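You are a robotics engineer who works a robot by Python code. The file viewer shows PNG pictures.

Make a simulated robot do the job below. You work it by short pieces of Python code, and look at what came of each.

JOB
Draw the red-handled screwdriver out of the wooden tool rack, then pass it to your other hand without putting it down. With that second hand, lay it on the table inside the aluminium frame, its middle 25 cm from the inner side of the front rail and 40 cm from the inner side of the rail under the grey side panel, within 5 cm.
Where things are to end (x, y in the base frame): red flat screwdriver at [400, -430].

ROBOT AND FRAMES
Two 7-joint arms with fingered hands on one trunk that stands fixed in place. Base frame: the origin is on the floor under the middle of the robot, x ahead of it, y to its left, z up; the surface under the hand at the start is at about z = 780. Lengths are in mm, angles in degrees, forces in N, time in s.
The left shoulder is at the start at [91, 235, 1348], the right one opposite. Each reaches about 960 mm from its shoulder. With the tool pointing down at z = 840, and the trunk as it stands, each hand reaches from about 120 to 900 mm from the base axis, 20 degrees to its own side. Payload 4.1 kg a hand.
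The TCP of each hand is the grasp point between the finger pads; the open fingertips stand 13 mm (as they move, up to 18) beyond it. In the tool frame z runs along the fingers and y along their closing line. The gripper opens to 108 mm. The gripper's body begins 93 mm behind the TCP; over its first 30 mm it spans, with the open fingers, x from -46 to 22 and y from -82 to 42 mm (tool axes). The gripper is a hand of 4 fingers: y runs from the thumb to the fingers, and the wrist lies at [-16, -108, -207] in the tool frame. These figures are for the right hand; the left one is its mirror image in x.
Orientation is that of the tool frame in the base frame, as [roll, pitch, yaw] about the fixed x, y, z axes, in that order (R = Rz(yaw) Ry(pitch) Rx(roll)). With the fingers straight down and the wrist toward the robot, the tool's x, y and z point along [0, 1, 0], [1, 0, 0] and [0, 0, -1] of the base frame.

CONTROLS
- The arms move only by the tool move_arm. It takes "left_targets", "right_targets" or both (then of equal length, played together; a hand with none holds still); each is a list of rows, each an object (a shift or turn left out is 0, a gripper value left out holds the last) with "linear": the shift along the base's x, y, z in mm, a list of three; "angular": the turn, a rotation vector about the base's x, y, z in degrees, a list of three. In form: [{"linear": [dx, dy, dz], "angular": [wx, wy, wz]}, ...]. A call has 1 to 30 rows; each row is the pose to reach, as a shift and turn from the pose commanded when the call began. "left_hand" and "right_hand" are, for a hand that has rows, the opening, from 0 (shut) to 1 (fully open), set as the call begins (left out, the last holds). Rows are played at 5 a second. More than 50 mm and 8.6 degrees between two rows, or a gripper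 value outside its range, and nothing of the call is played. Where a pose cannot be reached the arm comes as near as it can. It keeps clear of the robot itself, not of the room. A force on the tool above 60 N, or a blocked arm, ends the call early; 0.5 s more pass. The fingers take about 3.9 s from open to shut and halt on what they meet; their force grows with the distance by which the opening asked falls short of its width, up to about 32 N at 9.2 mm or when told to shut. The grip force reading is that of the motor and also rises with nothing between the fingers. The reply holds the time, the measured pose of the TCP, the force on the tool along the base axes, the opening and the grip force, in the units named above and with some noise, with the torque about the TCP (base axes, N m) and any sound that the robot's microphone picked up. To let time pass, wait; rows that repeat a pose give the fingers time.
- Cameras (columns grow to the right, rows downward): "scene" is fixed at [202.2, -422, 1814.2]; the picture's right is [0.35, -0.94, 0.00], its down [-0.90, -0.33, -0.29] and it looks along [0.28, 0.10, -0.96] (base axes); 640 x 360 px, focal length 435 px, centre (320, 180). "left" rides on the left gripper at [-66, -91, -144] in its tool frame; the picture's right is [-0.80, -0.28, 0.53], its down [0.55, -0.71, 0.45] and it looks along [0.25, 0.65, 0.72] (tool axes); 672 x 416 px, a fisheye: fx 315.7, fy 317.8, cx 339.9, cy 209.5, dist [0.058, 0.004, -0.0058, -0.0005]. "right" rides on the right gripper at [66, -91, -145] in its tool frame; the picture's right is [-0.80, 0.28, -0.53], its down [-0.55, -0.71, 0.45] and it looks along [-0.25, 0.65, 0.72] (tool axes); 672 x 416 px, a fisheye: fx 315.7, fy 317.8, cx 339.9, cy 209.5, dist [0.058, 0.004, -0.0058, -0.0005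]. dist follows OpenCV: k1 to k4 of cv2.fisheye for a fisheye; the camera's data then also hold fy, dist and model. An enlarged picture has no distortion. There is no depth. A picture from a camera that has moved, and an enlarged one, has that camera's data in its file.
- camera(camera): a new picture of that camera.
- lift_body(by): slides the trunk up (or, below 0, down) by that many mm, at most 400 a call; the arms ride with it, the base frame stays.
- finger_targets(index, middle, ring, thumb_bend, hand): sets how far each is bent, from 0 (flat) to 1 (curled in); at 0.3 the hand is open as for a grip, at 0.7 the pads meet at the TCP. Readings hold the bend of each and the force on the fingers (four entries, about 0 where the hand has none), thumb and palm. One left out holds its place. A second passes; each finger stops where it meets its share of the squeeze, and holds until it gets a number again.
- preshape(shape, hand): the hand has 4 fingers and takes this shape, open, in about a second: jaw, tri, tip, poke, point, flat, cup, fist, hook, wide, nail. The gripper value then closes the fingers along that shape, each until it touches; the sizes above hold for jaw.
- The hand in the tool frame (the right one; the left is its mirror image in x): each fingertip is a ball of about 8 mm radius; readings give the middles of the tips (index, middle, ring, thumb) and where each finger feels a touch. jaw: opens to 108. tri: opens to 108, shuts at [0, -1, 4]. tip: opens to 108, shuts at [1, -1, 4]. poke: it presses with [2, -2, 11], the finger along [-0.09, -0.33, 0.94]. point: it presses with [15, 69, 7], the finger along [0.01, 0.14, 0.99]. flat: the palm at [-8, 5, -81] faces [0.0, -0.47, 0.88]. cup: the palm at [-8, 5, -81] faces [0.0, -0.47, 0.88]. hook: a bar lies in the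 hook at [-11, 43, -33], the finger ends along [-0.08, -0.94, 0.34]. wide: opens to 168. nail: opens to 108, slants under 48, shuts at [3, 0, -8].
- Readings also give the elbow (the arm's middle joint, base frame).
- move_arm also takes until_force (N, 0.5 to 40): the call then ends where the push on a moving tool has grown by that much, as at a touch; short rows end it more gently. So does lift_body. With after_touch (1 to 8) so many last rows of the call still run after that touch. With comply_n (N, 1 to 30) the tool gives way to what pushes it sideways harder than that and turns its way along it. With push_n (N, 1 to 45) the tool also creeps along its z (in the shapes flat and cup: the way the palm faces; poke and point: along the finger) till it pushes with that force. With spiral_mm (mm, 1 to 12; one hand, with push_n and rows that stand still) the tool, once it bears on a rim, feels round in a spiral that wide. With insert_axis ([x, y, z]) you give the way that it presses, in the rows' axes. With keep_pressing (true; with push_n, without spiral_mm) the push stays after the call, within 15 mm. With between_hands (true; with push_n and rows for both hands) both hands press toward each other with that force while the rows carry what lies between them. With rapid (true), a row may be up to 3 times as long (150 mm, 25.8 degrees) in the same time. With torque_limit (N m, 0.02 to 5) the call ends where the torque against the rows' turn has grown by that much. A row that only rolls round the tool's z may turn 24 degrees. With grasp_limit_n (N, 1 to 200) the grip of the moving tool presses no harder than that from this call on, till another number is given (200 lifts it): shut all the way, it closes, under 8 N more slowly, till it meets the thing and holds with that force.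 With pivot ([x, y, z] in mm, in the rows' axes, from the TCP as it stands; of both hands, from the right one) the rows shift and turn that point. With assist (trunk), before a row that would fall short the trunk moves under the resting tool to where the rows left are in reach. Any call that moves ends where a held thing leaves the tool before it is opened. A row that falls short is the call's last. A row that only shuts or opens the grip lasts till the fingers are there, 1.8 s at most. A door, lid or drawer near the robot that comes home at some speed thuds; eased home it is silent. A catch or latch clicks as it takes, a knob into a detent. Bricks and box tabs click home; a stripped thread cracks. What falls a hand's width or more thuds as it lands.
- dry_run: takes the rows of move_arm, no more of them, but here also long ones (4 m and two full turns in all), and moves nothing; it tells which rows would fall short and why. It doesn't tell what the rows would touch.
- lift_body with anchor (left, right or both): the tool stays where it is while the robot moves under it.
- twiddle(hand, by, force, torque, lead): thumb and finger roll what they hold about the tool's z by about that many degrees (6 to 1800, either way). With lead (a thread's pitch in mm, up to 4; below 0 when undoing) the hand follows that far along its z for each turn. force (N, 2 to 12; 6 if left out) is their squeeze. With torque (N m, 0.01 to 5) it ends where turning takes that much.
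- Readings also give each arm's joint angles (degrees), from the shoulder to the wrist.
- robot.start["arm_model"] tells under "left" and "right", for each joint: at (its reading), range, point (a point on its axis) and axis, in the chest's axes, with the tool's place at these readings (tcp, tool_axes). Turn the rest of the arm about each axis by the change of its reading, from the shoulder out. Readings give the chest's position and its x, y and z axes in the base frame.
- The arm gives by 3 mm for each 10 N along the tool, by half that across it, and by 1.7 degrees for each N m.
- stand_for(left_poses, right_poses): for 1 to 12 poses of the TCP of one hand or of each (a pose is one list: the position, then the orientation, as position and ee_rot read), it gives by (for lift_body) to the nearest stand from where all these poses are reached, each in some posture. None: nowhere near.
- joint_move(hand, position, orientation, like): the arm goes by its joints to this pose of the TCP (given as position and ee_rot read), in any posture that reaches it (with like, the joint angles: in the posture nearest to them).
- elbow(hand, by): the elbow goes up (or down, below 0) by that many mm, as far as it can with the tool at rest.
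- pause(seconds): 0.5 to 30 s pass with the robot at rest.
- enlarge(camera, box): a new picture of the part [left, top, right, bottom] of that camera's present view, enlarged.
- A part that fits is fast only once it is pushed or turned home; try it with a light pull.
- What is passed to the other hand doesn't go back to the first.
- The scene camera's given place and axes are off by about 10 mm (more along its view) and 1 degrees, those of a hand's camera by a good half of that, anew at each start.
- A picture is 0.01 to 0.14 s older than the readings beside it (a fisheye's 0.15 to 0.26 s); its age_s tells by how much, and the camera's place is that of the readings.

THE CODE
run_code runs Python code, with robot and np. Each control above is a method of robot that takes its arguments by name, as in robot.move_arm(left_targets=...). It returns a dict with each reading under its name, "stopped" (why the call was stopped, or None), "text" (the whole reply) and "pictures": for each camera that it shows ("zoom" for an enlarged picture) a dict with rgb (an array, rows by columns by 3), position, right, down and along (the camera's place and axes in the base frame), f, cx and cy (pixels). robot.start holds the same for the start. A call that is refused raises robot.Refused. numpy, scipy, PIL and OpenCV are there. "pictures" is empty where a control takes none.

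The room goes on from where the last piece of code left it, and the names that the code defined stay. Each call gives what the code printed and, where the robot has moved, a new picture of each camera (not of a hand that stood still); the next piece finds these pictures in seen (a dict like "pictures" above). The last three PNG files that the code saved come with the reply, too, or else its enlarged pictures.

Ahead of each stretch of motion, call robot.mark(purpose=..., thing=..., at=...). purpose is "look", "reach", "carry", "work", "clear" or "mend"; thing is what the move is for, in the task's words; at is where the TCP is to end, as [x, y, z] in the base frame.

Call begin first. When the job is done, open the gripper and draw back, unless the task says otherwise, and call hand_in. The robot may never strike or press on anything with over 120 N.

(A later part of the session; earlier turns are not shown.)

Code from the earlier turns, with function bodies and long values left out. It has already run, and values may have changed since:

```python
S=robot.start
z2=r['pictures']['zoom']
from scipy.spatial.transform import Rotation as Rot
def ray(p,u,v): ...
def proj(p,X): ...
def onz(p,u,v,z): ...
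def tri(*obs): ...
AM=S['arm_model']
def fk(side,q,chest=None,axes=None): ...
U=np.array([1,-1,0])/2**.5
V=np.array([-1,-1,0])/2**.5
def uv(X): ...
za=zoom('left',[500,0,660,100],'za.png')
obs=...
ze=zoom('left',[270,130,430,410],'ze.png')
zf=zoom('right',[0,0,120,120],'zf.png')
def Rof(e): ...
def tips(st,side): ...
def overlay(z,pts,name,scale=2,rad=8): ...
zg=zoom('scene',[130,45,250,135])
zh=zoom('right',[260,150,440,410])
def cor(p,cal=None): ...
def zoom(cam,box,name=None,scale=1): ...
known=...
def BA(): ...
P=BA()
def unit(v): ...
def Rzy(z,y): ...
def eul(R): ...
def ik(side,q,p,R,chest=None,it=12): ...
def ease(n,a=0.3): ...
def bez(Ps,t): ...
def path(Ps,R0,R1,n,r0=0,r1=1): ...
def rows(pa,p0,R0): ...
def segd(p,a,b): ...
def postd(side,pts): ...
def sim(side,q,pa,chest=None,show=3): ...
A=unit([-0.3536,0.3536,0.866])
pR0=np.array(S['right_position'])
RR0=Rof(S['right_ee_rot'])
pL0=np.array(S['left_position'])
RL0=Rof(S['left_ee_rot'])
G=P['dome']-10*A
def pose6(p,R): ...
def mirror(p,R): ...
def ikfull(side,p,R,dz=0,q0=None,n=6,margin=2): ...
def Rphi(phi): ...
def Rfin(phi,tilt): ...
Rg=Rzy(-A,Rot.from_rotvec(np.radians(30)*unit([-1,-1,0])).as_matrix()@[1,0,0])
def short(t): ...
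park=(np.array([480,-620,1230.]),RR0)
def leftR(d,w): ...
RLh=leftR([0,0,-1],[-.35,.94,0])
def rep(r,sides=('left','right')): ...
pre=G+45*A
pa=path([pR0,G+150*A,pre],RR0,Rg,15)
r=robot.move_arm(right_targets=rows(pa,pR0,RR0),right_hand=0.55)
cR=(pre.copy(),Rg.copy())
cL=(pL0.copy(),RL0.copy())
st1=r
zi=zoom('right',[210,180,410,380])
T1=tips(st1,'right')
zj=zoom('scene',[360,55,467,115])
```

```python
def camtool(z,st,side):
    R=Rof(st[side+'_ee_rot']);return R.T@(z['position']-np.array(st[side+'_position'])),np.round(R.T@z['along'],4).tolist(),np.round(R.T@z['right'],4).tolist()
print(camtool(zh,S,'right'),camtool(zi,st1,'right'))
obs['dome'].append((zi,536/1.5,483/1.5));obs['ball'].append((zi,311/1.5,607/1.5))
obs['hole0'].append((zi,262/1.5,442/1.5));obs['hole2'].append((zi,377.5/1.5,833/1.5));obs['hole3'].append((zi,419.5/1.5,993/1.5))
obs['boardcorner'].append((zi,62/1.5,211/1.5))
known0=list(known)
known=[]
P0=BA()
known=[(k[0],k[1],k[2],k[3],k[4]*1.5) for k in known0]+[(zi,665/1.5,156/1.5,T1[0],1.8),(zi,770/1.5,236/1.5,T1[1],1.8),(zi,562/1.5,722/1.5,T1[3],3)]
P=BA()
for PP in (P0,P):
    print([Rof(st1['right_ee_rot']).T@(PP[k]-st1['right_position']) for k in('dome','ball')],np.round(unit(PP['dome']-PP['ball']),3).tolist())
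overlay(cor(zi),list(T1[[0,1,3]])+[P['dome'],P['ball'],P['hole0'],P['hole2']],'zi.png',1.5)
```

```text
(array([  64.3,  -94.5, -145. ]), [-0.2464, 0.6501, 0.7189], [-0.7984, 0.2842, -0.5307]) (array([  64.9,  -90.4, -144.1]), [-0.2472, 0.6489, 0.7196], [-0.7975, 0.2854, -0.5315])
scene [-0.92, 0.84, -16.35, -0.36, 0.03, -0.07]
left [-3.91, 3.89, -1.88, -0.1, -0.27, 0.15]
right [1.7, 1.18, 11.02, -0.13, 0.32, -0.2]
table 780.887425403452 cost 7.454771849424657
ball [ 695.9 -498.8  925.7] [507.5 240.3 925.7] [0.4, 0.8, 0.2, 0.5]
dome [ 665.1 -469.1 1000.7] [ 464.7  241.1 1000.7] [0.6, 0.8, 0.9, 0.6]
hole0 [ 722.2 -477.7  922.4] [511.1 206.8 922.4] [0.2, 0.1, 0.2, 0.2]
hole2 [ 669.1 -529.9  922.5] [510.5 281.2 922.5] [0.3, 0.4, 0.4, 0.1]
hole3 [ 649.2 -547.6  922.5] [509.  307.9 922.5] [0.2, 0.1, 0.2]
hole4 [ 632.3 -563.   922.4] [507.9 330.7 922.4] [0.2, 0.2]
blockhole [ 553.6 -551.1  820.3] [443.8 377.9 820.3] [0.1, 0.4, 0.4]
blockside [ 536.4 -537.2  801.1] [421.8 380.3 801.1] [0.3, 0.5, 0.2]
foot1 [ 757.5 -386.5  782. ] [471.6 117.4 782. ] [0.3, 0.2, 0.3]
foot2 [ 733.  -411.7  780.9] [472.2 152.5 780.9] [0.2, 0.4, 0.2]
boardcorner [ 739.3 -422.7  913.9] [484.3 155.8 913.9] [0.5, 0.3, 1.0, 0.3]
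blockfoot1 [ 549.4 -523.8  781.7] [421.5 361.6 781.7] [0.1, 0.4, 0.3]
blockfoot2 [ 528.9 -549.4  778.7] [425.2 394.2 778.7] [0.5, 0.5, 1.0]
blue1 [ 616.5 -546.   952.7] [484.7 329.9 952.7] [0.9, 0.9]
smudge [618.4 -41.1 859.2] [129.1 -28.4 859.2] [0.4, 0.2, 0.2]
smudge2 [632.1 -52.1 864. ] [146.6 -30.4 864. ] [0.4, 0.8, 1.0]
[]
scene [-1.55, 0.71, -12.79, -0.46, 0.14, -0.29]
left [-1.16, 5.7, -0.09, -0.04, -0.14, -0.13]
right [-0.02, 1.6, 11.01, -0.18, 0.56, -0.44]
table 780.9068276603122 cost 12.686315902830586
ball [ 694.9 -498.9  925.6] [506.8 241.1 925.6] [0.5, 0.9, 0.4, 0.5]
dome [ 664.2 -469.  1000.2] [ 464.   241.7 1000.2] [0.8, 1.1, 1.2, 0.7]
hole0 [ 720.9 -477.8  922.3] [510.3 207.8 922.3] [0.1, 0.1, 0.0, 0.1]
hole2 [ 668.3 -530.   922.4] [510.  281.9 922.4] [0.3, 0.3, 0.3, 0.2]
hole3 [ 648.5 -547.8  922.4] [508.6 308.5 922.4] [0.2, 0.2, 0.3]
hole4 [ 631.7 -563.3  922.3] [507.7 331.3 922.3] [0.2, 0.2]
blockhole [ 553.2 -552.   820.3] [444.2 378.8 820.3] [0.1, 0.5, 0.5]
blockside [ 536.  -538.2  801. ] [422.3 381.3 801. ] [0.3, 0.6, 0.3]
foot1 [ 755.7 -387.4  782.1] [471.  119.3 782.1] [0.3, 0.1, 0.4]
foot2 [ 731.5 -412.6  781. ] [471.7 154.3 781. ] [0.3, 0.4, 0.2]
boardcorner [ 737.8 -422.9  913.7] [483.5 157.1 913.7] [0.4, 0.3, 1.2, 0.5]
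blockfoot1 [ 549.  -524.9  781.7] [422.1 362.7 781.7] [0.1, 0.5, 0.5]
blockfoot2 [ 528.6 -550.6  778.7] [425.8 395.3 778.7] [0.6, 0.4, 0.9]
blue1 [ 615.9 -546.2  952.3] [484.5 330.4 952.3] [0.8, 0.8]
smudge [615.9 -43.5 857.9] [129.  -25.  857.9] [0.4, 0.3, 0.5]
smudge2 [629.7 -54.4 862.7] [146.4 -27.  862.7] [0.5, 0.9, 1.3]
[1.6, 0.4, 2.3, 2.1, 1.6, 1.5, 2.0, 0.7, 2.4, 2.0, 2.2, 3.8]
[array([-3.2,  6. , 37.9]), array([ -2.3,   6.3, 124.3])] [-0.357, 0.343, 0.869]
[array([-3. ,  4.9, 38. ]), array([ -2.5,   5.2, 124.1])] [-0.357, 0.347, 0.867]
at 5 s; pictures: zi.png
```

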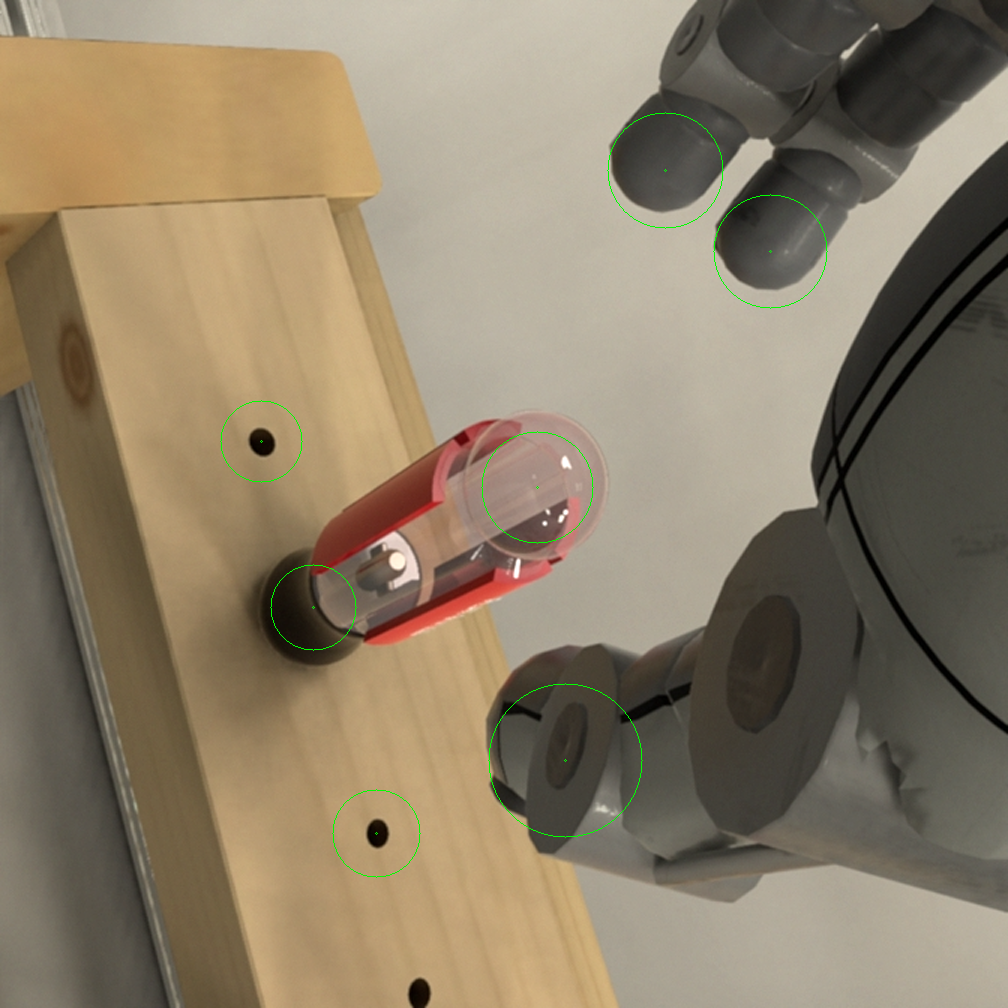

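```python
MOUNT={'right':np.array([66,-91,-145.]),'left':np.array([-66,-91,-144.])}
def tcpc(z,st,side): return z['position']-Rof(st[side+'_ee_rot'])@MOUNT[side]
def tipsc(z,st,side): return tcpc(z,st,side)+np.array(st[side+'_fingertips'])@Rof(st[side+'_ee_rot']).T
print(tcpc(ze,S,'left'),S['left_position'],tcpc(zh,S,'right'),S['right_position'],tcpc(zi,st1,'right'),st1['right_position'],pre)
TL=tipsc(ze,S,'left');TR=tipsc(zh,S,'right');T1=tipsc(zi,st1,'right')
known=[(ze,428/1.5,195/1.5,TL[0],1.2),(ze,361/1.5,243/1.5,TL[1],1.2),(ze,563/1.5,858/1.5,TL[3],1.8),
(zh,497/1.5,145/1.5,TR[0],1.2),(zh,571/1.5,196/1.5,TR[1],1.2),(zh,654/1.5,235/1.5,TR[2],1.2),(zh,345/1.5,875/1.5,TR[3],1.8),
(zg,778/2,213/2,TL[0],2),(zf,338,178,TL[0],3),(zi,665/1.5,156/1.5,T1[0],1.2),(zi,770/1.5,236/1.5,T1[1],1.2),(zi,562/1.5,722/1.5,T1[3],1.8)]
P=BA()
print([Rof(st1['right_ee_rot']).T@(P[k]-tcpc(zi,st1,'right')) for k in('dome','ball')])
# handle profile along the axis
def on_axis(z,u,v,p0,a):
    o,d=ray(cor(z),u,v);n=np.cross(d,a);t=np.linalg.solve(np.array([d,-a,n]).T,p0-o);return round(t[1],1),round(abs((p0-o)@n)/np.linalg.norm(n),1)
ax=unit(P['ball']-P['dome'])
for n,(z,u,v) in dict(redtopL=(z2,367,195),redtopR=(z2,428,212),redbotL=(z2,340,286),redbotR=(z2,390,305),domeR=(z2,431,190),neckL=(z2,342,307),neckR=(z2,378,318),ballL=(z2,330,328),a1=(za,346,347),a2=(za,321,417),a3=(za,405,325),a4=(za,366,402),tip=(za,300,511)).items(): print(n,on_axis(z,u,v,P['dome'],ax))
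```

```text
[ 487.  -46. 1063.] [485.0, -46.9, 1063.1] [ 324.2 -459.5 1059.5] [327.7, -457.8, 1059.5] [ 647.1 -454.4 1030.1] [646.3, -453.1, 1030.3] [ 650.4 -455.2 1029.6]
scene [-0.49, 0.19, -15.82, -0.53, 0.09, -0.04]
left [-2.46, 5.35, 0.43, 0.03, 0.05, 0.09]
right [0.79, 3.67, 10.9, -0.18, 0.51, -0.29]
table 779.8120114367247 cost 11.64246083353534
ball [ 694.5 -500.9  924.4] [508.  242.8 924.4] [0.5, 0.8, 0.3, 0.5]
dome [ 664.  -471.1  999.2] [465.3 243.3 999.2] [0.6, 0.9, 1.0, 0.4]
hole0 [ 720.8 -479.8  921.1] [511.7 209.3 921.1] [0.1, 0.1, 0.1, 0.2]
hole2 [ 667.7 -532.   921.3] [511.  283.8 921.3] [0.3, 0.4, 0.4, 0.1]
hole3 [ 647.7 -549.8  921.3] [509.5 310.5 921.3] [0.1, 0.1, 0.2]
hole4 [ 630.9 -565.2  921.3] [508.4 333.3 921.3] [0.2, 0.2]
blockhole [ 551.9 -553.4  819.2] [444.3 380.7 819.2] [0.1, 0.4, 0.4]
blockside [ 534.7 -539.5  799.9] [422.3 383.1 799.9] [0.3, 0.5, 0.2]
foot1 [ 755.6 -389.   780.8] [472.  120.5 780.8] [0.4, 0.2, 0.3]
foot2 [ 731.2 -414.2  779.7] [472.6 155.6 779.7] [0.2, 0.4, 0.2]
boardcorner [ 737.9 -424.8  912.4] [484.9 158.3 912.4] [0.4, 0.3, 1.1, 0.4]
blockfoot1 [ 547.7 -526.2  780.5] [422.1 364.5 780.5] [0.1, 0.4, 0.4]
blockfoot2 [ 527.2 -551.8  777.6] [425.7 397.2 777.6] [0.5, 0.5, 1.0]
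blue1 [ 615.2 -548.1  951.4] [485.3 332.3 951.4] [0.9, 0.9]
smudge [617.2 -43.3 856.7] [129.8 -26.1 856.7] [0.5, 0.4, 0.6]
smudge2 [631.  -54.3 861.5] [147.3 -28.  861.5] [0.6, 1.1, 1.4]
[1.0, 0.8, 3.1, 1.3, 0.5, 0.3, 0.9, 0.6, 1.8, 0.5, 0.5, 1.9]
[array([-3.5,  3.7, 38.6]), array([ -2.8,   3.7, 124.8])]
redtopL (np.float64(6.8), np.float64(11.8))
redtopR (np.float64(4.9), np.float64(11.5))
redbotL (np.float64(60.1), np.float64(11.1))
redbotR (np.float64(61.2), np.float64(10.9))
domeR (np.float64(-5.6), np.float64(9.6))
neckL (np.float64(72.7), np.float64(7.6))
neckR (np.float64(71.8), np.float64(8.2))
ballL (np.float64(88.6), np.float64(9.8))
a1 (np.float64(5.8), np.float64(12.6))
a2 (np.float64(66.2), np.float64(11.1))
a3 (np.float64(1.2), np.float64(9.9))
a4 (np.float64(60.0), np.float64(9.7))
tip (np.float64(196.8), np.float64(1.4))
at 5 s; pictures: none, as the robot has not moved
```

```python
sh=Rg@np.array([-3.3,3.9,47.0]);G2=cR[0]+sh
pa=path([cR[0],cR[0]+Rg@np.array([-3.3,3.9,15]),G2],Rg,Rg,5)
robot.mark(purpose='reach',thing='red-handled screwdriver',at=[float(x) for x in G2])
r=robot.move_arm(right_targets=rows(pa,*cR),right_hand=0.42);cR=(G2.copy(),Rg.copy())
rep(r,['right'])
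if r['stopped'] is None and np.linalg.norm(r['right_wrist_force'])<4:
    r=robot.move_arm(right_targets=[dict(linear=[0,0,0])],right_hand=0.0)
    rep(r,['right'])
st2=r
zk=zoom('right',[210,180,410,380],'zk.png')
```

```text
stopped None t 6.8 chest [4.2, -3.0, 1332.7]
right {'position': [669.7, -472.8, 992.3], 'ee_rot': [157.9, 20.7, 85.9], 'wrist_force': [0.3, -0.4, -0.3], 'torque': [0.02, 0.01, 0.0], 'finger_gap': 47.0, 'grip_force': 0.0, 'shape': 'tri', 'bend': [0.53, 0.53, 0.95, 0.52], 'finger forces': [0.0, 0.1, 0.0, 0.1, 0.0, 0.1], 'fingertips': [[8.7, 30.3, 4.1], [-10.1, 30.4, 4.7], [-27.3, -5.9, -60.1], [-3.1, -31.0, 3.7]], 'joint angles': [19.0, 65.1, -41.3, 104.6, -2.2, -50.5, 60.2], 'elbow': [185.8, -570.1, 1175.3]}
right joints allow a turn about the tool's z of [200.0, -60.0]
stopped None t 9.1 chest [4.2, -3.0, 1332.7]
right {'position': [669.6, -472.7, 992.3], 'ee_rot': [157.8, 20.7, 85.9], 'wrist_force': [0.3, -0.4, 0.8], 'mean force': [0.17, 0.03, 0.11], 'torque': [0.0, -0.02, 0.0], 'finger_gap': 13.8, 'grip_force': 22.3, 'shape': 'tri', 'bend': [0.67, 0.67, 0.98, 0.62], 'finger forces': [7.9, 11.6, 0.0, 0.0, 21.0, 0.1], 'fingertips': [[9.9, 12.2, 4.2], [-9.7, 11.6, 3.6], [-27.4, -6.2, -65.0], [0.4, -18.3, 3.7]], 'touch': [[6.5, 8.0, 4.2], [-8.2, 7.6, 3.9], None, [-0.3, -13.2, 3.0]], 'joint angles': [18.9, 65.1, -41.3, 104.7, -2.3, -50.5, 60.2], 'elbow': [185.8, -570.1, 1175.3]}
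right joints allow a turn about the tool's z of [200.0, -60.0]
at 9 s; pictures: scene, right, zk.png
```

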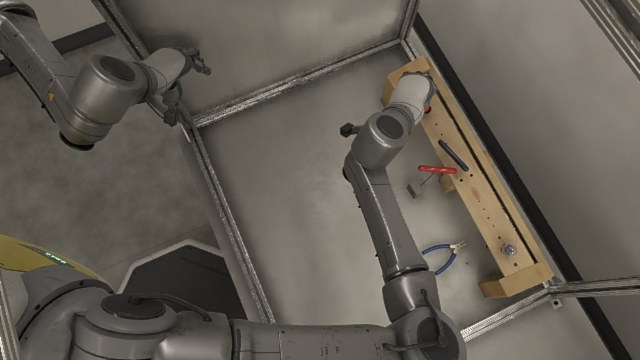

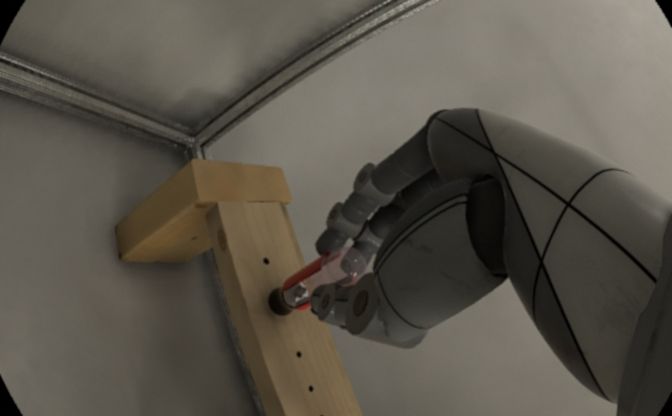

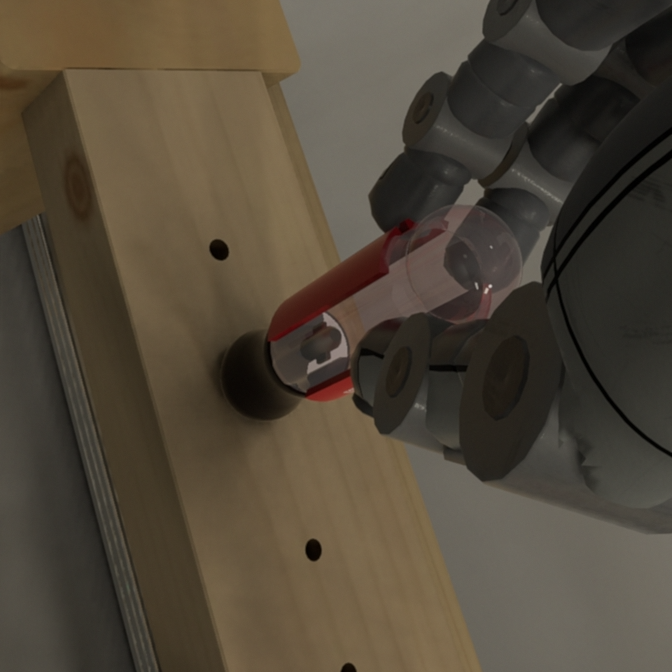

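```python
def jac(side,q,chest=None):
    pp,RR,pts,axs=fk(side,q,chest);return np.vstack([np.cross(axs,(pp-pts)/1000).T,0.3*axs.T])
def nullv(side,q): return np.linalg.svd(jac(side,q))[2][-1]
def swivel(side,q,p=None,R=None,step=5,chest=None):
    lim=np.array(AM[side]['range'])
    if p is None: p,R,_,_=fk(side,q,chest)
    out=[np.array(q,float)]
    for sgn in(1,-1):
        qq=np.array(q,float);n0=sgn*nullv(side,qq)
        for i in range(70):
            n=nullv(side,qq);n*=np.sign(n@n0);n0=n;qq=qq+step*n
            if (qq<lim[:,0]+1).any() or (qq>lim[:,1]-1).any(): break
            qq,e=ik(side,qq,p,R,chest,3)
            out=out+[qq] if sgn>0 else [qq]+out
    return out
lim=np.array(AM['right']['range']);mid=lim.mean(1);half=(lim[:,1]-lim[:,0])/2
def jc(q,k=2): return float((np.abs((q-mid)/half)**k).sum())
for q in swivel('right',st2['right_joint angles'])[::2]:
    print(q,fk('right',q)[2][3],round(jc(q),3),round(jc(q,4),3))
print('left start')
for q in swivel('left',st1['left_joint angles'])[::2]:
    pts=fk('left',q)[2];print(q,pts[3],round(jc(q),3),round(jc(q,4),3),round(postd('left',pts)))
# post edges
zp=zoom('scene',[80,0,240,140],'zp.png',2)
```

```text
[ 100.4   11.3  145.4  101.7  -16.2  -60.9 -143.6] [ 472.5 -198.8 1393.5] 2.652 1.703
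[  98.1    6.6  140.2  102.   -15.3  -61.8 -137. ] [ 471.3 -175.3 1370.6] 2.585 1.545
[  95.4    2.2  134.8  102.3  -14.4  -62.6 -130.5] [ 467.7 -154.6 1345.8] 2.521 1.419
[  92.2   -1.9  129.2  102.6  -13.5  -63.3 -124.1] [ 462.1 -137.  1319.9] 2.459 1.323
[  88.7   -5.6  123.3  103.   -12.6  -63.9 -117.9] [ 454.6 -122.6 1293.2] 2.396 1.252
[  84.9   -8.8  117.2  103.3  -11.7  -64.4 -111.9] [ 445.5 -111.5 1266.2] 2.331 1.202
[  80.7  -11.5  111.   103.6  -10.9  -64.8 -106. ] [ 435.1 -103.5 1239.6] 2.264 1.166
[  76.2  -13.7  104.5  103.9  -10.1  -65.2 -100.3] [ 423.7  -98.6 1213.4] 2.195 1.14
[ 71.5 -15.3  97.9 104.2  -9.3 -65.4 -94.7] [ 411.4  -96.6 1188. ] 2.123 1.117
[ 66.7 -16.5  91.2 104.4  -8.5 -65.6 -89.3] [ 398.4  -97.4 1163.6] 2.047 1.093
[ 61.8 -17.1  84.5 104.6  -7.8 -65.7 -83.9] [ 384.8 -100.6 1140. ] 1.969 1.063
[ 56.8 -17.2  77.7 104.8  -7.1 -65.7 -78.5] [ 370.7 -106.4 1117.5] 1.888 1.024
[ 51.8 -16.8  71.  104.9  -6.4 -65.7 -73.1] [ 356.  -114.7 1096. ] 1.804 0.975
[ 46.9 -15.9  64.2 105.   -5.7 -65.6 -67.7] [ 340.9 -125.4 1075.6] 1.718 0.914
[ 42.2 -14.5  57.6 105.   -5.  -65.5 -62.1] [ 325.3 -138.7 1056.5] 1.629 0.843
[ 37.6 -12.5  51.1 105.1  -4.3 -65.2 -56.4] [ 309.4 -154.6 1038.8] 1.538 0.762
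[ 33.3 -10.   44.8 105.1  -3.5 -64.9 -50.6] [ 293.1 -173.2 1022.8] 1.446 0.676
[ 29.3  -7.   38.7 105.1  -2.8 -64.5 -44.5] [ 276.8 -194.4 1008.9] 1.352 0.587
[ 25.6  -3.6  32.8 105.1  -2.  -64.  -38.3] [ 260.6 -218.2  997.5] 1.259 0.499
[ 22.3   0.3  27.1 105.1  -1.3 -63.4 -31.9] [ 244.8 -244.3  989. ] 1.167 0.418
[ 19.4   4.6  21.7 105.1  -0.6 -62.7 -25.3] [ 229.8 -272.3  983.7] 1.078 0.345
[ 16.9   9.2  16.5 105.1   0.  -61.9 -18.7] [ 215.8 -301.8  982. ] 0.993 0.283
[ 14.8  14.   11.5 105.1   0.6 -61.  -11.9] [ 203.2 -332.2  984. ] 0.915 0.232
[ 13.1  19.    6.7 105.1   1.  -60.   -5. ] [ 192.3 -362.8  989.7] 0.843 0.193
[ 11.8  24.2   2.  105.    1.3 -59.    2. ] [ 183.3 -393.2  999.1] 0.781 0.163
[ 11.   29.4  -2.7 105.    1.4 -58.    9. ] [ 176.3 -422.6 1012. ] 0.728 0.142
[ 10.5  34.7  -7.3 105.    1.4 -56.9  16. ] [ 171.4 -450.7 1028.1] 0.686 0.127
[ 10.4  39.9 -12.  105.    1.3 -55.8  23. ] [ 168.7 -476.7 1046.9] 0.654 0.117
[ 10.8  45.  -16.8 104.9   0.9 -54.7  30. ] [ 168.1 -500.4 1068.1] 0.633 0.109
[ 11.7  50.  -21.8 104.9   0.5 -53.6  37. ] [ 169.6 -521.4 1091. ] 0.624 0.104
[ 13.1  54.7 -27.  104.8  -0.2 -52.6  43.9] [ 172.9 -539.5 1115. ] 0.625 0.101
[ 15.   59.1 -32.5 104.8  -0.9 -51.7  50.6] [ 177.9 -554.4 1139.5] 0.637 0.1
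[ 17.4  63.2 -38.3 104.7  -1.8 -50.9  57.1] [ 184.1 -566.4 1164. ] 0.659 0.102
[ 20.5  66.9 -44.4 104.7  -2.8 -50.2  63.3] [ 191.4 -575.4 1187.7] 0.691 0.108
[ 24.1  70.  -50.8 104.6  -3.8 -49.5  69.1] [ 199.4 -581.8 1210.3] 0.731 0.117
[ 28.1  72.7 -57.4 104.6  -4.9 -49.   74.7] [ 207.7 -585.9 1231.5] 0.779 0.133
[ 32.6  74.9 -64.3 104.5  -6.  -48.6  79.8] [ 216.3 -588.1 1251.2] 0.835 0.155
[ 37.4  76.7 -71.3 104.5  -7.1 -48.3  84.7] [ 224.9 -588.8 1269.4] 0.898 0.185
[ 42.4  78.  -78.4 104.4  -8.2 -48.   89.3] [ 233.6 -588.2 1286.4] 0.969 0.224
[ 47.6  78.9 -85.6 104.3  -9.2 -47.9  93.7] [ 242.3 -586.5 1302.3] 1.047 0.272
[ 52.9  79.4 -92.8 104.1 -10.3 -47.8  97.9] [ 251.1 -583.8 1317.4] 1.133 0.333
[  58.2   79.6 -100.1  103.9  -11.3  -47.7  102.1] [ 260.  -580.2 1331.8] 1.228 0.407
[  63.6   79.4 -107.4  103.7  -12.3  -47.7  106.3] [ 269.3 -575.6 1345.8] 1.331 0.497
[  68.9   78.8 -114.6  103.4  -13.3  -47.7  110.5] [ 279.  -570.  1359.5] 1.443 0.605
[  74.1   77.9 -121.8  103.1  -14.3  -47.9  114.9] [ 289.2 -563.2 1373.1] 1.564 0.735
[  79.1   76.5 -128.9  102.8  -15.2  -48.   119.5] [ 300.1 -554.9 1386.6] 1.693 0.89
[  83.9   74.8 -136.   102.5  -16.1  -48.3  124.3] [ 311.9 -545.  1400.1] 1.832 1.071
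[  88.4   72.5 -142.8  102.1  -17.   -48.7  129.5] [ 324.6 -533.1 1413.4] 1.979 1.282
left start
[  63.9   24.   -76.   130.8   31.8 -112.4  105.4] [ 437.4  297.4 1195. ] 2.509 1.606 118
[  68.9   26.1  -80.1  131.5   35.3 -108.7  110.6] [ 449.5  301.4 1228.5] 2.528 1.553 114
[  74.1   27.8  -84.5  132.1   38.4 -104.6  115.5] [ 459.2  302.  1263.4] 2.553 1.507 111
[  79.6   29.   -89.2  132.5   40.9 -100.2  120.1] [ 466.2  299.4 1299.1] 2.585 1.473 108
[ 85.1  29.7 -94.  132.8  43.  -95.6 124.5] [ 470.5  293.4 1335. ] 2.626 1.455 106
[ 90.7  29.9 -98.9 133.1  44.7 -90.7 128.7] [ 472.   284.1 1370.4] 2.676 1.456 104
[  96.3   29.6 -103.9  133.2   46.   -85.7  132.8] [ 470.5  271.7 1404.9] 2.736 1.478 102
[ 101.9   28.8 -108.9  133.3   46.9  -80.6  136.9] [ 466.2  256.4 1438. ] 2.806 1.524 102
[ 107.3   27.4 -113.8  133.2   47.3  -75.3  140.9] [ 459.1  238.3 1469.2] 2.887 1.594 102
[ 112.6   25.6 -118.5  133.2   47.4  -69.9  145. ] [ 449.2  217.7 1497.9] 2.98 1.69 102
[ 117.7   23.3 -123.1  133.    47.1  -64.5  149.3] [ 436.8  195.1 1523.8] 3.083 1.814 104
[ 122.5   20.6 -127.5  132.8   46.3  -59.1  153.8] [ 422.2  170.9 1546.4] 3.197 1.966 107
[ 127.    17.6 -131.7  132.4   44.9  -53.7  158.5] [ 405.7  145.8 1565.2] 3.322 2.147 111
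[ 131.2   14.5 -135.6  132.    42.9  -48.5  163.6] [ 387.9  120.4 1580.1] 3.456 2.357 117
[ 135.1   11.2 -139.1  131.5   40.3  -43.6  169. ] [ 369.6   95.6 1591.1] 3.598 2.595 125
at 9 s; pictures: zp.png
```

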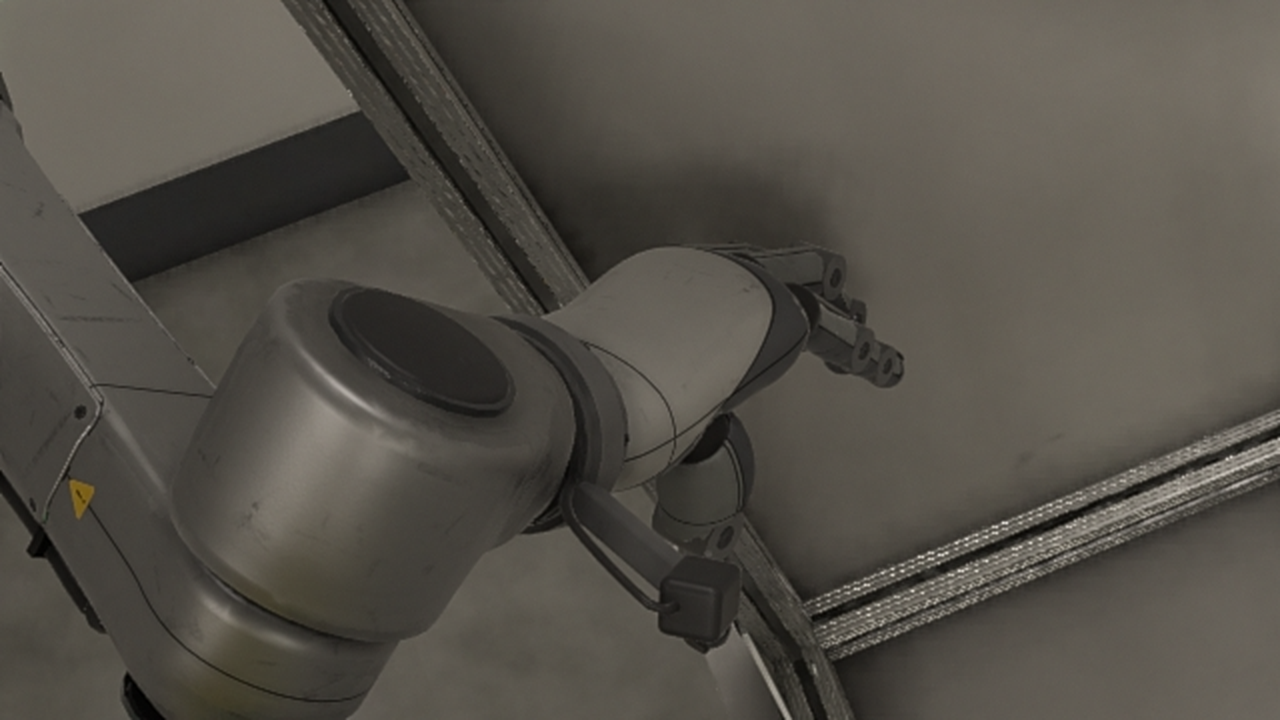

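```python
def az(z,u,v):
    o,d=ray(cor(z),u,v);return uv(o)[:2],unit([d@U,d@V])
for n,(z,u,v) in dict(sl1=(zp,141,0),sl2=(zp,252.5,156),sr1=(zp,204,0),sr2=(zp,294,142),rl1=(zf,0,85),rl2=(zf,205,452),rr1=(zf,62,0),rr2=(zf,282,503),l1=(ze,0,426),l2=(ze,110,451),l3=(ze,330,436),l4=(ze,392,456)).items():
    o,d=az(z,u,v);print(n,[ (o+d*(vv-o[1])/d[1]).round(1).tolist() for vv in(-8,-38)])
def simn(side,q,pa,gain,k=2,chest=None):
    out=[];q=np.array(q,float)
    for p,R in pa:
        q,e=ik(side,q,p,R,chest)
        for _ in range(2):
            n=nullv(side,q);x=(q-mid)/half;g=k*np.sign(x)*np.abs(x)**(k-1)/half
            q=np.clip(q-n*np.clip(gain*(n@g),-6,6),lim[:,0]+1,lim[:,1]-1);q,e=ik(side,q,p,R,chest,4)
        pts=fk(side,q,chest)[2];out.append((q,e,postd(side,pts),pts[3],pts[5]))
    return out
pa0=path([pR0,G+150*A,pre],RR0,Rg,15)
for k in(2,4):
  for g in(300,1000,3000):
    o=simn('right',S['right_joint angles'],pa0,g,k);print(k,g,o[-1][0],o[-1][3])
print(st1['right_joint angles'])
```

```text
sl1 [[-25.0, -8.0], [-32.0, -38.0]]
sl2 [[-27.2, -8.0], [-34.3, -38.0]]
sr1 [[5.7, -8.0], [0.4, -38.0]]
sr2 [[3.4, -8.0], [-1.9, -38.0]]
rl1 [[-28.5, -8.0], [-37.0, -38.0]]
rl2 [[-26.8, -8.0], [-35.2, -38.0]]
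rr1 [[4.7, -8.0], [-1.8, -38.0]]
rr2 [[2.8, -8.0], [-3.8, -38.0]]
l1 [[-24.1, -8.0], [-30.7, -38.0]]
l2 [[-24.6, -8.0], [-31.2, -38.0]]
l3 [[2.1, -8.0], [-0.2, -38.0]]
l4 [[2.6, -8.0], [0.3, -38.0]]
2 300 [ 18.2  66.1 -38.  111.9   1.2 -56.7  56.9] [ 183.5 -575.3 1181.8]
2 1000 [ 15.2  61.2 -31.4 111.9   1.8 -58.   49.8] [ 177.  -562.  1151.9]
2 3000 [ 12.7  54.8 -24.3 111.8   2.4 -59.6  41. ] [ 171.5 -540.7 1116.1]
4 300 [ 20.6  69.  -42.5 111.9   0.6 -56.   61.4] [ 188.5 -581.8 1200.8]
4 1000 [ 21.3  69.7 -43.9 111.9   0.5 -55.8  62.6] [ 190.  -583.3 1206.1]
4 3000 [ 19.2  67.5 -40.  111.9   0.9 -56.4  59. ] [ 185.7 -578.5 1190.6]
[19.3, 68.9, -41.0, 113.6, 0.6, -57.1, 60.6]
at 9 s; pictures: none, as the robot has not moved
```

```python
WL=np.array([16,-108,-207.])
def wpath(p0,R0,p1,R1,n,bulge=(0,0,0),r0=0,r1=1):
    w0=p0+R0@WL;w1=p1+R1@WL
    return [(w-R@WL,R) for w,R in path([w0,(w0+w1)/2+np.array(bulge),w1],R0,R1,n,r0,r1)]
def plan(H,tilt,waz,dz=220,phi=-100,ft=8,bulge=(-60,0,0),ryaw=0):
    H=np.array(H,float);t=np.radians(tilt);d=np.array([np.sin(t),0,-np.cos(t)])
    RRh=Rzy(d,[np.cos(np.radians(ryaw)),np.sin(np.radians(ryaw)),0]);RLh=leftR(d,[np.cos(np.radians(waz)),np.sin(np.radians(waz)),0])
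    pLh=H+40*d-4*RLh[:,2];pLp=pLh-60*RLh[:,2]
    Rf=Rfin(phi,ft);pf=np.array([400,-425,796+dz])-45*Rf[:,0]
    return dict(H=H,d=d,RRh=RRh,RLh=RLh,pLh=pLh,pLp=pLp,Rf=Rf,pf=pf,
      R1=[(G2+130*A,Rg)]+path([G2+130*A,H],Rg,RRh,5),L1=wpath(pL0,RL0,pLp,RLh,14,bulge),L2=wpath(pLh,RLh,pf,Rf,14))
import itertools,time
t0=time.time()
for H,tilt,waz in itertools.product([(490,-420,1150),(530,-420,1150),(510,-420,1220)],[0,20],[112,128]):
    pl=plan(H,tilt,waz);s=''
    oR=simn('right',st2['right_joint angles'],pl['R1'],300)
    s+=' R post %d q4 %d |'%(min(o[2] for o in oR),oR[-1][0][3])
    for g,k in((0,2),(300,2),(1000,4)):
        o=simn('left',st1['left_joint angles'],pl['L1']+[(pl['pLh'],pl['RLh'])]+pl['L2'],g,k)
        s+=' post %d/%d err %d'%(min(x[2] for x in o[:15]),min(x[2] for x in o[15:]),max(x[1] for x in o))
        if g==300: s+=' '+str(o[14][0].round(0))+str(o[14][3].round(0))
    print(H,tilt,waz,s)
    L=[(pL0,RL0)]*2+pl['L1'][1::2]+[(pl['pLh'],pl['RLh'])]*3+pl['L2'][1::2]
    Rr=[pl['R1'][0]]+[pl['R1'][-1]]*9+[(pl['H']-60*pl['d'],pl['RRh'])]+[park]*8
    print('    ',short(robot.dry_run(left_targets=rows(L,*cL),right_targets=rows(Rr,*cR))['text'])[:260])
print(time.time()-t0)
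```

```text
(490, -420, 1150) 0 112  R post 109 q4 138 | post 110/83 err 0 post 110/84 err 0 [ 24. -21. -54.  74. -20. -15. 117.][ 213.   67. 1019.] post 107/85 err 0
     left hand would fall short: row 18 (row 18: the arm would meet the robot's body; short by 4.0 mm and 3.0 degrees; the last pose is in reach with the trunk moved by -150.0 mm; with assist the robot looks for a place from which the rows are in reach)
(490, -420, 1150) 0 128  R post 109 q4 138 | post 110/92 err 0 post 111/90 err 0 [ 26. -21. -60.  69. -65. -29. 165.][ 216.   65. 1021.] post 107/90 err 0
     left hand would fall short: row 10, 11, 12, 13, 18 (row 10: the arm would meet the robot's body; short by 31.0 mm and 0.0 degrees; the last pose is in reach with the trunk moved by -150.0 mm; with assist the robot looks for a place from which the rows are in r
(490, -420, 1150) 20 112  R post 62 q4 142 | post 109/87 err 27 post 110/85 err 36 [ 32. -13. -56.  73. -29.  -4. 120.][ 267.  110. 1026.] post 107/85 err 34
     left hand would fall short: row 9, 10, 11, 12, 13, 14, 19 (row 9: the arm would meet the robot's body; short by 9.0 mm and 4.0 degrees; the last pose is in reach with the trunk moved by -150.0 mm; with assist the robot looks for a place from which the rows are
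(490, -420, 1150) 20 128  R post 62 q4 142 | post 110/94 err 44 post 110/93 err 50 [ 34. -12. -63.  73. -69. -27. 163.][ 270.  110. 1028.] post 107/92 err 53
     left hand would fall short: row 9, 10, 11, 12, 13, 14, 15, 19 (row 9: joint 7 at its end (1 is at the shoulder); short by 11.0 mm and 6.0 degrees; the last pose is in reach with the trunk moved by -150.0 mm; with assist the robot looks for a place from which t
(530, -420, 1150) 0 112  R post 128 q4 133 | post 109/82 err 0 post 110/84 err 0 [ 30. -22. -50.  69. -13. -12. 113.][ 238.   61. 1034.] post 106/84 err 0
     left hand would fall short: row 10, 11, 12, 19 (row 10: the arm would meet the robot's body; short by 20.0 mm and 0.0 degrees; the last pose is in reach with the trunk moved by -150.0 mm; with assist the robot looks for a place from which the rows are in reach
(530, -420, 1150) 0 128  R post 128 q4 133 | post 110/91 err 0 post 110/90 err 0 [ 31. -21. -55.  63. -67. -25. 170.][ 242.   62. 1035.] post 107/90 err 33
     left hand would fall short: row 10, 11, 12, 13, 18 (row 10: the arm would meet the robot's body; short by 36.0 mm and 0.0 degrees; the last pose is in reach with the trunk moved by -150.0 mm; with assist the robot looks for a place from which the rows are in r
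(530, -420, 1150) 20 112  R post 90 q4 137 | post 102/84 err 0 post 109/86 err 0 [ 32. -22. -47.  66.   9.   0.  74.][ 250.   58. 1042.] post 105/85 err 0
     left hand would fall short: row 9, 10, 11, 12, 13, 14, 18 (row 9: the arm would meet the robot's body; short by 12.0 mm and 5.0 degrees; the last pose is in reach with the trunk moved by -150.0 mm; with assist the robot looks for a place from which the rows ar
(530, -420, 1150) 20 128  R post 90 q4 137 | post 109/103 err 51 post 110/92 err 60 [ 36. -13. -58.  70. -65. -22. 159.][ 281.  106. 1036.] post 107/91 err 73
     left hand would fall short: row 8, 9, 10, 11, 12, 13, 14, 15 (row 8: joint 7 at its end (1 is at the shoulder); short by 4.0 mm and 2.0 degrees; the last pose is in reach with the trunk moved by -150.0 mm; with assist the robot looks for a place from which the
(510, -420, 1220) 0 112  R post 111 q4 135 | post 109/78 err 0 post 110/81 err 0 [ 34. -19. -54.  80. -15. -24. 121.][ 264.   71. 1043.] post 106/82 err 0
     left hand would fall short: row 18 (row 18: the arm would meet the robot's body; short by 12.0 mm and 6.0 degrees; the last pose is in reach with the trunk moved by -150.0 mm; with assist the robot looks for a place from which the rows are in reach)
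(510, -420, 1220) 0 128  R post 111 q4 135 | post 110/86 err 0 post 110/87 err 0 [ 34. -21. -59.  75. -48. -36. 152.][ 252.   58. 1044.] post 107/88 err 0
     left hand would fall short: row 18 (row 18: the arm would meet the robot's body; short by 30.0 mm and 14.0 degrees; the last pose is in reach with the trunk moved by -150.0 mm; with assist the robot looks for a place from which the rows are in reach)
(510, -420, 1220) 20 112  R post 78 q4 142 | post 101/78 err 0 post 110/81 err 0 [ 34. -21. -49.  73. -17.  -7. 102.][ 259.   62. 1045.] post 105/82 err 0
     left hand would fall short: row 10, 11, 12, 13, 18 (row 10: the arm would meet the robot's body; short by 34.0 mm and 0.0 degrees; the last pose is in reach with the trunk moved by -150.0 mm; with assist the robot looks for a place from which the rows are in r
(510, -420, 1220) 20 128  R post 78 q4 142 | post 109/88 err 20 post 110/89 err 19 [ 42. -14. -61.  70. -70. -29. 170.][ 306.   93. 1060.] post 107/88 err 17
     left hand would fall short: row 10, 11, 12, 13, 14, 19 (row 10: the arm would meet the robot's body; short by 60.0 mm and 0.0 degrees; the last pose is in reach with the trunk moved by -150.0 mm; with assist the robot looks for a place from which the rows are 
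22.997897386550903
at 9 s; pictures: scene
```

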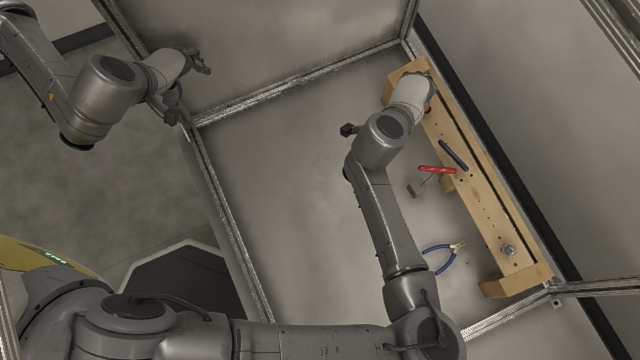

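```python
pl=plan((500,-400,1170),0,112)
o=simn('left',st1['left_joint angles'],pl['L1']+[(pl['pLh'],pl['RLh'])]+pl['L2'],300)
for x in o: print(x[0],round(x[1]),round(x[2]),x[3],x[4])
qf=o[-1][0]
for dz in (100,150,220,300):
  for phi,ft in((-100,8),(-85,8),(-85,13),(-70,13)):
    Rf=Rfin(phi,ft);pf=np.array([400,-425,796+dz])-45*Rf[:,0]
    e,q=ikfull('left',pf,Rf,0,q0=np.array([80,-20,-95,70,50,-30,30]),n=1)
    sw=[(qq,fk('left',qq)[2]) for qq in swivel('left',q,pf,Rf)];sw.sort(key=lambda s:s[1][3][2])
    print(dz,phi,ft,round(e),'wrist',pf+Rf@WL,robot.stand_for(left_poses=[pose6(pf,Rf)],right_poses=[pose6(*park)])['text'])
    print('    ',[(int(s[0][1]),int(s[1][3][2]),int(postd('left',s[1]))) for s in sw[::max(1,len(sw)//9)]])
```

```text
[  70.1   26.1  -81.8  130.5   35.3 -105.8  112.5] 0 111 [ 452.1  298.9 1235.1] [ 375.4  -32.4 1267.4]
[  67.7   24.4  -81.2  129.5   31.8 -103.6  113.2] 0 113 [ 446.7  293.4 1216.5] [ 372.1  -36.8 1259.6]
[ 64.3  22.2 -80.7 127.7  26.7 -99.6 114.3] 0 118 [ 437.9  285.2 1191.5] [ 368.   -43.6 1247.6]
[ 60.4  19.5 -80.  125.1  20.8 -94.  115.5] 0 123 [ 425.3  275.5 1163.1] [ 364.9  -52.  1232.9]
[ 56.3  16.8 -79.  121.9  14.9 -87.5 116.6] 0 128 [ 409.7  265.4 1135. ] [ 364.   -60.8 1217.4]
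[ 52.2  14.2 -77.5 118.3   9.3 -80.3 117.5] 0 134 [ 391.9  255.2 1108.6] [ 365.4  -69.7 1201.8]
[ 48.1  11.5 -75.7 114.4   4.3 -72.3 118.5] 0 140 [ 372.6  244.4 1084.7] [ 369.1  -78.4 1186.6]
[ 44.2   8.8 -73.4 110.3  -0.2 -63.8 119.6] 0 146 [ 352.2  232.6 1063.5] [ 374.8  -86.8 1171.9]
[ 40.4   5.9 -70.7 106.   -4.4 -54.8 120.9] 0 152 [ 331.2  219.3 1045.1] [ 382.3  -94.8 1157.7]
[ 36.7   2.8 -67.5 101.5  -8.1 -45.4 122.2] 0 158 [ 309.6  203.8 1029.4] [ 391.3 -102.5 1144.3]
[ 33.1  -0.6 -63.9  97.2 -11.2 -36.2 123.1] 0 165 [ 287.9  186.2 1016.9] [ 401.1 -109.5 1132. ]
[ 30.2  -3.8 -60.4  93.6 -13.  -28.5 123.1] 0 170 [ 269.1  168.8 1008.8] [ 409.9 -115.2 1122.2]
[ 28.3  -6.2 -57.9  91.3 -13.4 -23.5 122.1] 0 174 [ 256.2  155.8 1004.7] [ 416.1 -118.7 1115.9]
[ 27.4  -7.2 -56.8  90.7 -12.8 -21.8 120.8] 0 176 [ 250.5  150.3 1003.1] [ 418.2 -119.9 1113.8]
[ 27.1 -17.2 -54.7  80.2 -15.9 -19.1 117.8] 0 221 [ 233.1   88.  1017.3] [ 412.5 -179.7 1113.8]
[ 27.9 -16.9 -55.5  80.4 -14.5 -19.2 115.9] 0 220 [ 237.3   89.3 1018.7] [ 412.2 -181.5 1115.4]
[ 30.9 -15.3 -58.1  80.6 -12.  -19.1 113.4] 0 213 [ 253.7   95.3 1024.5] [ 411.4 -186.6 1119.8]
[ 35.8 -13.1 -62.2  80.8  -8.5 -19.  110.4] 0 200 [ 279.8  103.3 1036.5] [ 410.1 -194.4 1126.5]
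[ 42.1 -10.8 -67.3  81.1  -4.3 -18.6 106.9] 0 179 [ 311.2  109.9 1056.2] [ 408.5 -203.7 1134.5]
[ 49.   -8.8 -72.5  81.3   0.3 -18.  103.1] 0 155 [ 342.3  112.9 1082.5] [ 407.  -213.4 1142.9]
[ 56.1  -7.2 -77.8  81.5   5.1 -17.1  99.3] 0 132 [ 370.4  111.6 1114.1] [ 405.4 -223.1 1151.3]
[ 63.5  -6.2 -83.2  81.6  10.1 -15.8  95.3] 0 112 [ 394.4  106.  1150.6] [ 403.8 -232.8 1159.7]
[ 71.3  -5.8 -88.6  81.6  15.3 -14.2  91.3] 0 96 [ 412.9   96.2 1191.2] [ 402.3 -242.5 1168.1]
[ 79.2  -5.9 -94.2  81.5  20.4 -12.1  87.3] 0 85 [ 424.7   82.  1234.8] [ 400.7 -252.2 1176.5]
[ 87.5  -6.6 -99.8  81.2  25.5  -9.4  83.5] 0 81 [ 428.8   63.7 1280.3] [ 399.1 -262.  1184.9]
[  95.7   -8.  -105.4   80.6   30.1   -6.1   80.1] 0 87 [ 424.2   42.5 1323.9] [ 397.6 -271.3 1193.1]
[ 102.6   -9.6 -110.1   80.    33.6   -3.    77.5] 0 102 [ 413.9   22.6 1358.4] [ 396.4 -279.2 1199.8]
[ 107.2  -11.  -113.3   79.5   35.9   -0.8   75.8] 0 116 [ 403.8    8.8 1379.5] [ 395.5 -284.3 1204.3]
[ 108.7  -11.5 -114.3   79.5   37.3   -0.1   74.5] 0 122 [ 399.7    3.9 1386.5] [ 395.2 -286.1 1205.8]
100 -100 8 0 wrist [ 395.  -286.3 1086. ] by: -300.0
     [(-21, 1081, 217), (-20, 1118, 166), (-18, 1144, 149), (-15, 1171, 135), (-17, 1200, 132), (-17, 1224, 131), (-18, 1243, 133), (-18, 1256, 135), (-17, 1265, 130), (-18, 1271, 136), (-18, 1273, 135)]
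100 -85 8 0 wrist [ 359.3 -292.3 1086. ] by: -300.0
     [(-21, 1082, 216), (-18, 1105, 186), (-17, 1134, 161), (-16, 1165, 144), (-16, 1195, 134), (-17, 1221, 131), (-18, 1242, 134), (-19, 1258, 139), (-20, 1269, 144), (-20, 1277, 150), (-21, 1283, 154)]
100 -85 13 0 wrist [ 357.9 -276.3 1073.4] by: 0.0
     [(-21, 1055, 242), (-16, 1089, 190), (-14, 1134, 152), (-14, 1177, 131), (-15, 1212, 124), (-17, 1236, 127), (-18, 1253, 133), (-19, 1266, 140), (-20, 1275, 147)]
100 -70 13 0 wrist [ 320.8 -292.3 1073.4] by: -300.0
     [(-21, 1070, 230), (-20, 1085, 209), (-19, 1103, 190), (-18, 1122, 173), (-18, 1143, 160), (-18, 1164, 151), (-18, 1185, 145), (-19, 1205, 142), (-19, 1225, 144), (-20, 1243, 148)]
150 -100 8 0 wrist [ 395.  -286.3 1136. ] by: -300.0
     [(-21, 1088, 211), (-16, 1129, 159), (-16, 1163, 133), (-14, 1204, 118), (-14, 1241, 114), (-12, 1270, 106), (-15, 1293, 120), (-14, 1307, 117), (-15, 1315, 125), (-15, 1318, 124)]
150 -85 8 0 wrist [ 359.3 -292.3 1136. ] by: 0.0
     [(-21, 1085, 215), (-16, 1131, 162), (-14, 1188, 126), (-14, 1245, 114), (-15, 1289, 120), (-17, 1316, 133), (-18, 1331, 145), (-19, 1339, 153), (-19, 1341, 157), (-20, 1342, 160)]
150 -85 13 0 wrist [ 357.9 -276.3 1123.4] by: 0.0
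     [(-21, 1062, 235), (-16, 1100, 178), (-13, 1152, 136), (-12, 1206, 112), (-12, 1250, 106), (-14, 1281, 112), (-15, 1303, 121), (-16, 1318, 132), (-17, 1329, 142)]
150 -70 13 0 wrist [ 320.8 -292.3 1123.4] by: None
     [(-21, 1073, 229), (-19, 1098, 194), (-17, 1129, 165), (-16, 1164, 142), (-16, 1201, 129), (-16, 1237, 124), (-17, 1270, 129), (-18, 1300, 140), (-20, 1324, 156)]
220 -100 8 0 wrist [ 395.  -286.3 1206. ] by: -200.0
     [(-21, 1111, 193), (-18, 1153, 143), (-12, 1196, 114), (-12, 1239, 101), (-10, 1285, 96), (-10, 1321, 101), (-11, 1351, 109), (-11, 1369, 115), (-11, 1378, 119), (-11, 1384, 119)]
220 -85 8 0 wrist [ 359.3 -292.3 1206. ] by: -200.0
     [(-21, 1109, 197), (-15, 1160, 142), (-12, 1226, 107), (-10, 1294, 97), (-11, 1347, 109), (-12, 1380, 127), (-13, 1397, 141), (-14, 1405, 151), (-15, 1407, 158), (-15, 1408, 157)]
220 -85 13 0 wrist [ 357.9 -276.3 1193.4] by: -200.0
     [(-21, 1087, 210), (-14, 1134, 151), (-10, 1196, 111), (-9, 1260, 92), (-9, 1312, 92), (-10, 1348, 103), (-11, 1371, 116), (-12, 1386, 128), (-13, 1396, 139), (-14, 1404, 149)]
220 -70 13 0 wrist [ 320.8 -292.3 1193.4] by: None
     [(-21, 1105, 196), (-17, 1149, 152), (-14, 1202, 122), (-13, 1258, 108), (-13, 1311, 111), (-14, 1357, 128), (-15, 1391, 153), (-17, 1416, 179), (-19, 1434, 205), (-21, 1446, 230)]
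300 -100 8 0 wrist [ 395.  -286.3 1286. ] by: -100.0
     [(-20, 1155, 161), (-14, 1218, 113), (-10, 1271, 92), (-5, 1330, 80), (-6, 1376, 92), (-6, 1415, 106), (-6, 1440, 119), (-7, 1455, 129), (-7, 1466, 136)]
300 -85 8 0 wrist [ 359.3 -292.3 1286. ] by: -100.0
     [(-21, 1149, 172), (-14, 1207, 120), (-9, 1281, 91), (-7, 1356, 89), (-6, 1417, 108), (-7, 1453, 132), (-8, 1466, 145), (-9, 1471, 158), (-9, 1474, 160), (-9, 1475, 157)]
300 -85 13 0 wrist [ 357.9 -276.3 1273.4] by: -100.0
     [(-20, 1128, 179), (-13, 1184, 123), (-8, 1255, 90), (-5, 1328, 79), (-5, 1386, 88), (-5, 1423, 105), (-6, 1445, 120), (-7, 1456, 132), (-8, 1463, 140), (-8, 1466, 145)]
300 -70 13 0 wrist [ 320.8 -292.3 1273.4] by: -100.0
     [(-21, 1145, 174), (-16, 1194, 131), (-12, 1253, 104), (-9, 1315, 95), (-8, 1373, 103), (-9, 1422, 124), (-10, 1458, 151), (-11, 1482, 178), (-12, 1497, 202), (-14, 1507, 222)]
at 9 s; pictures: scene
```

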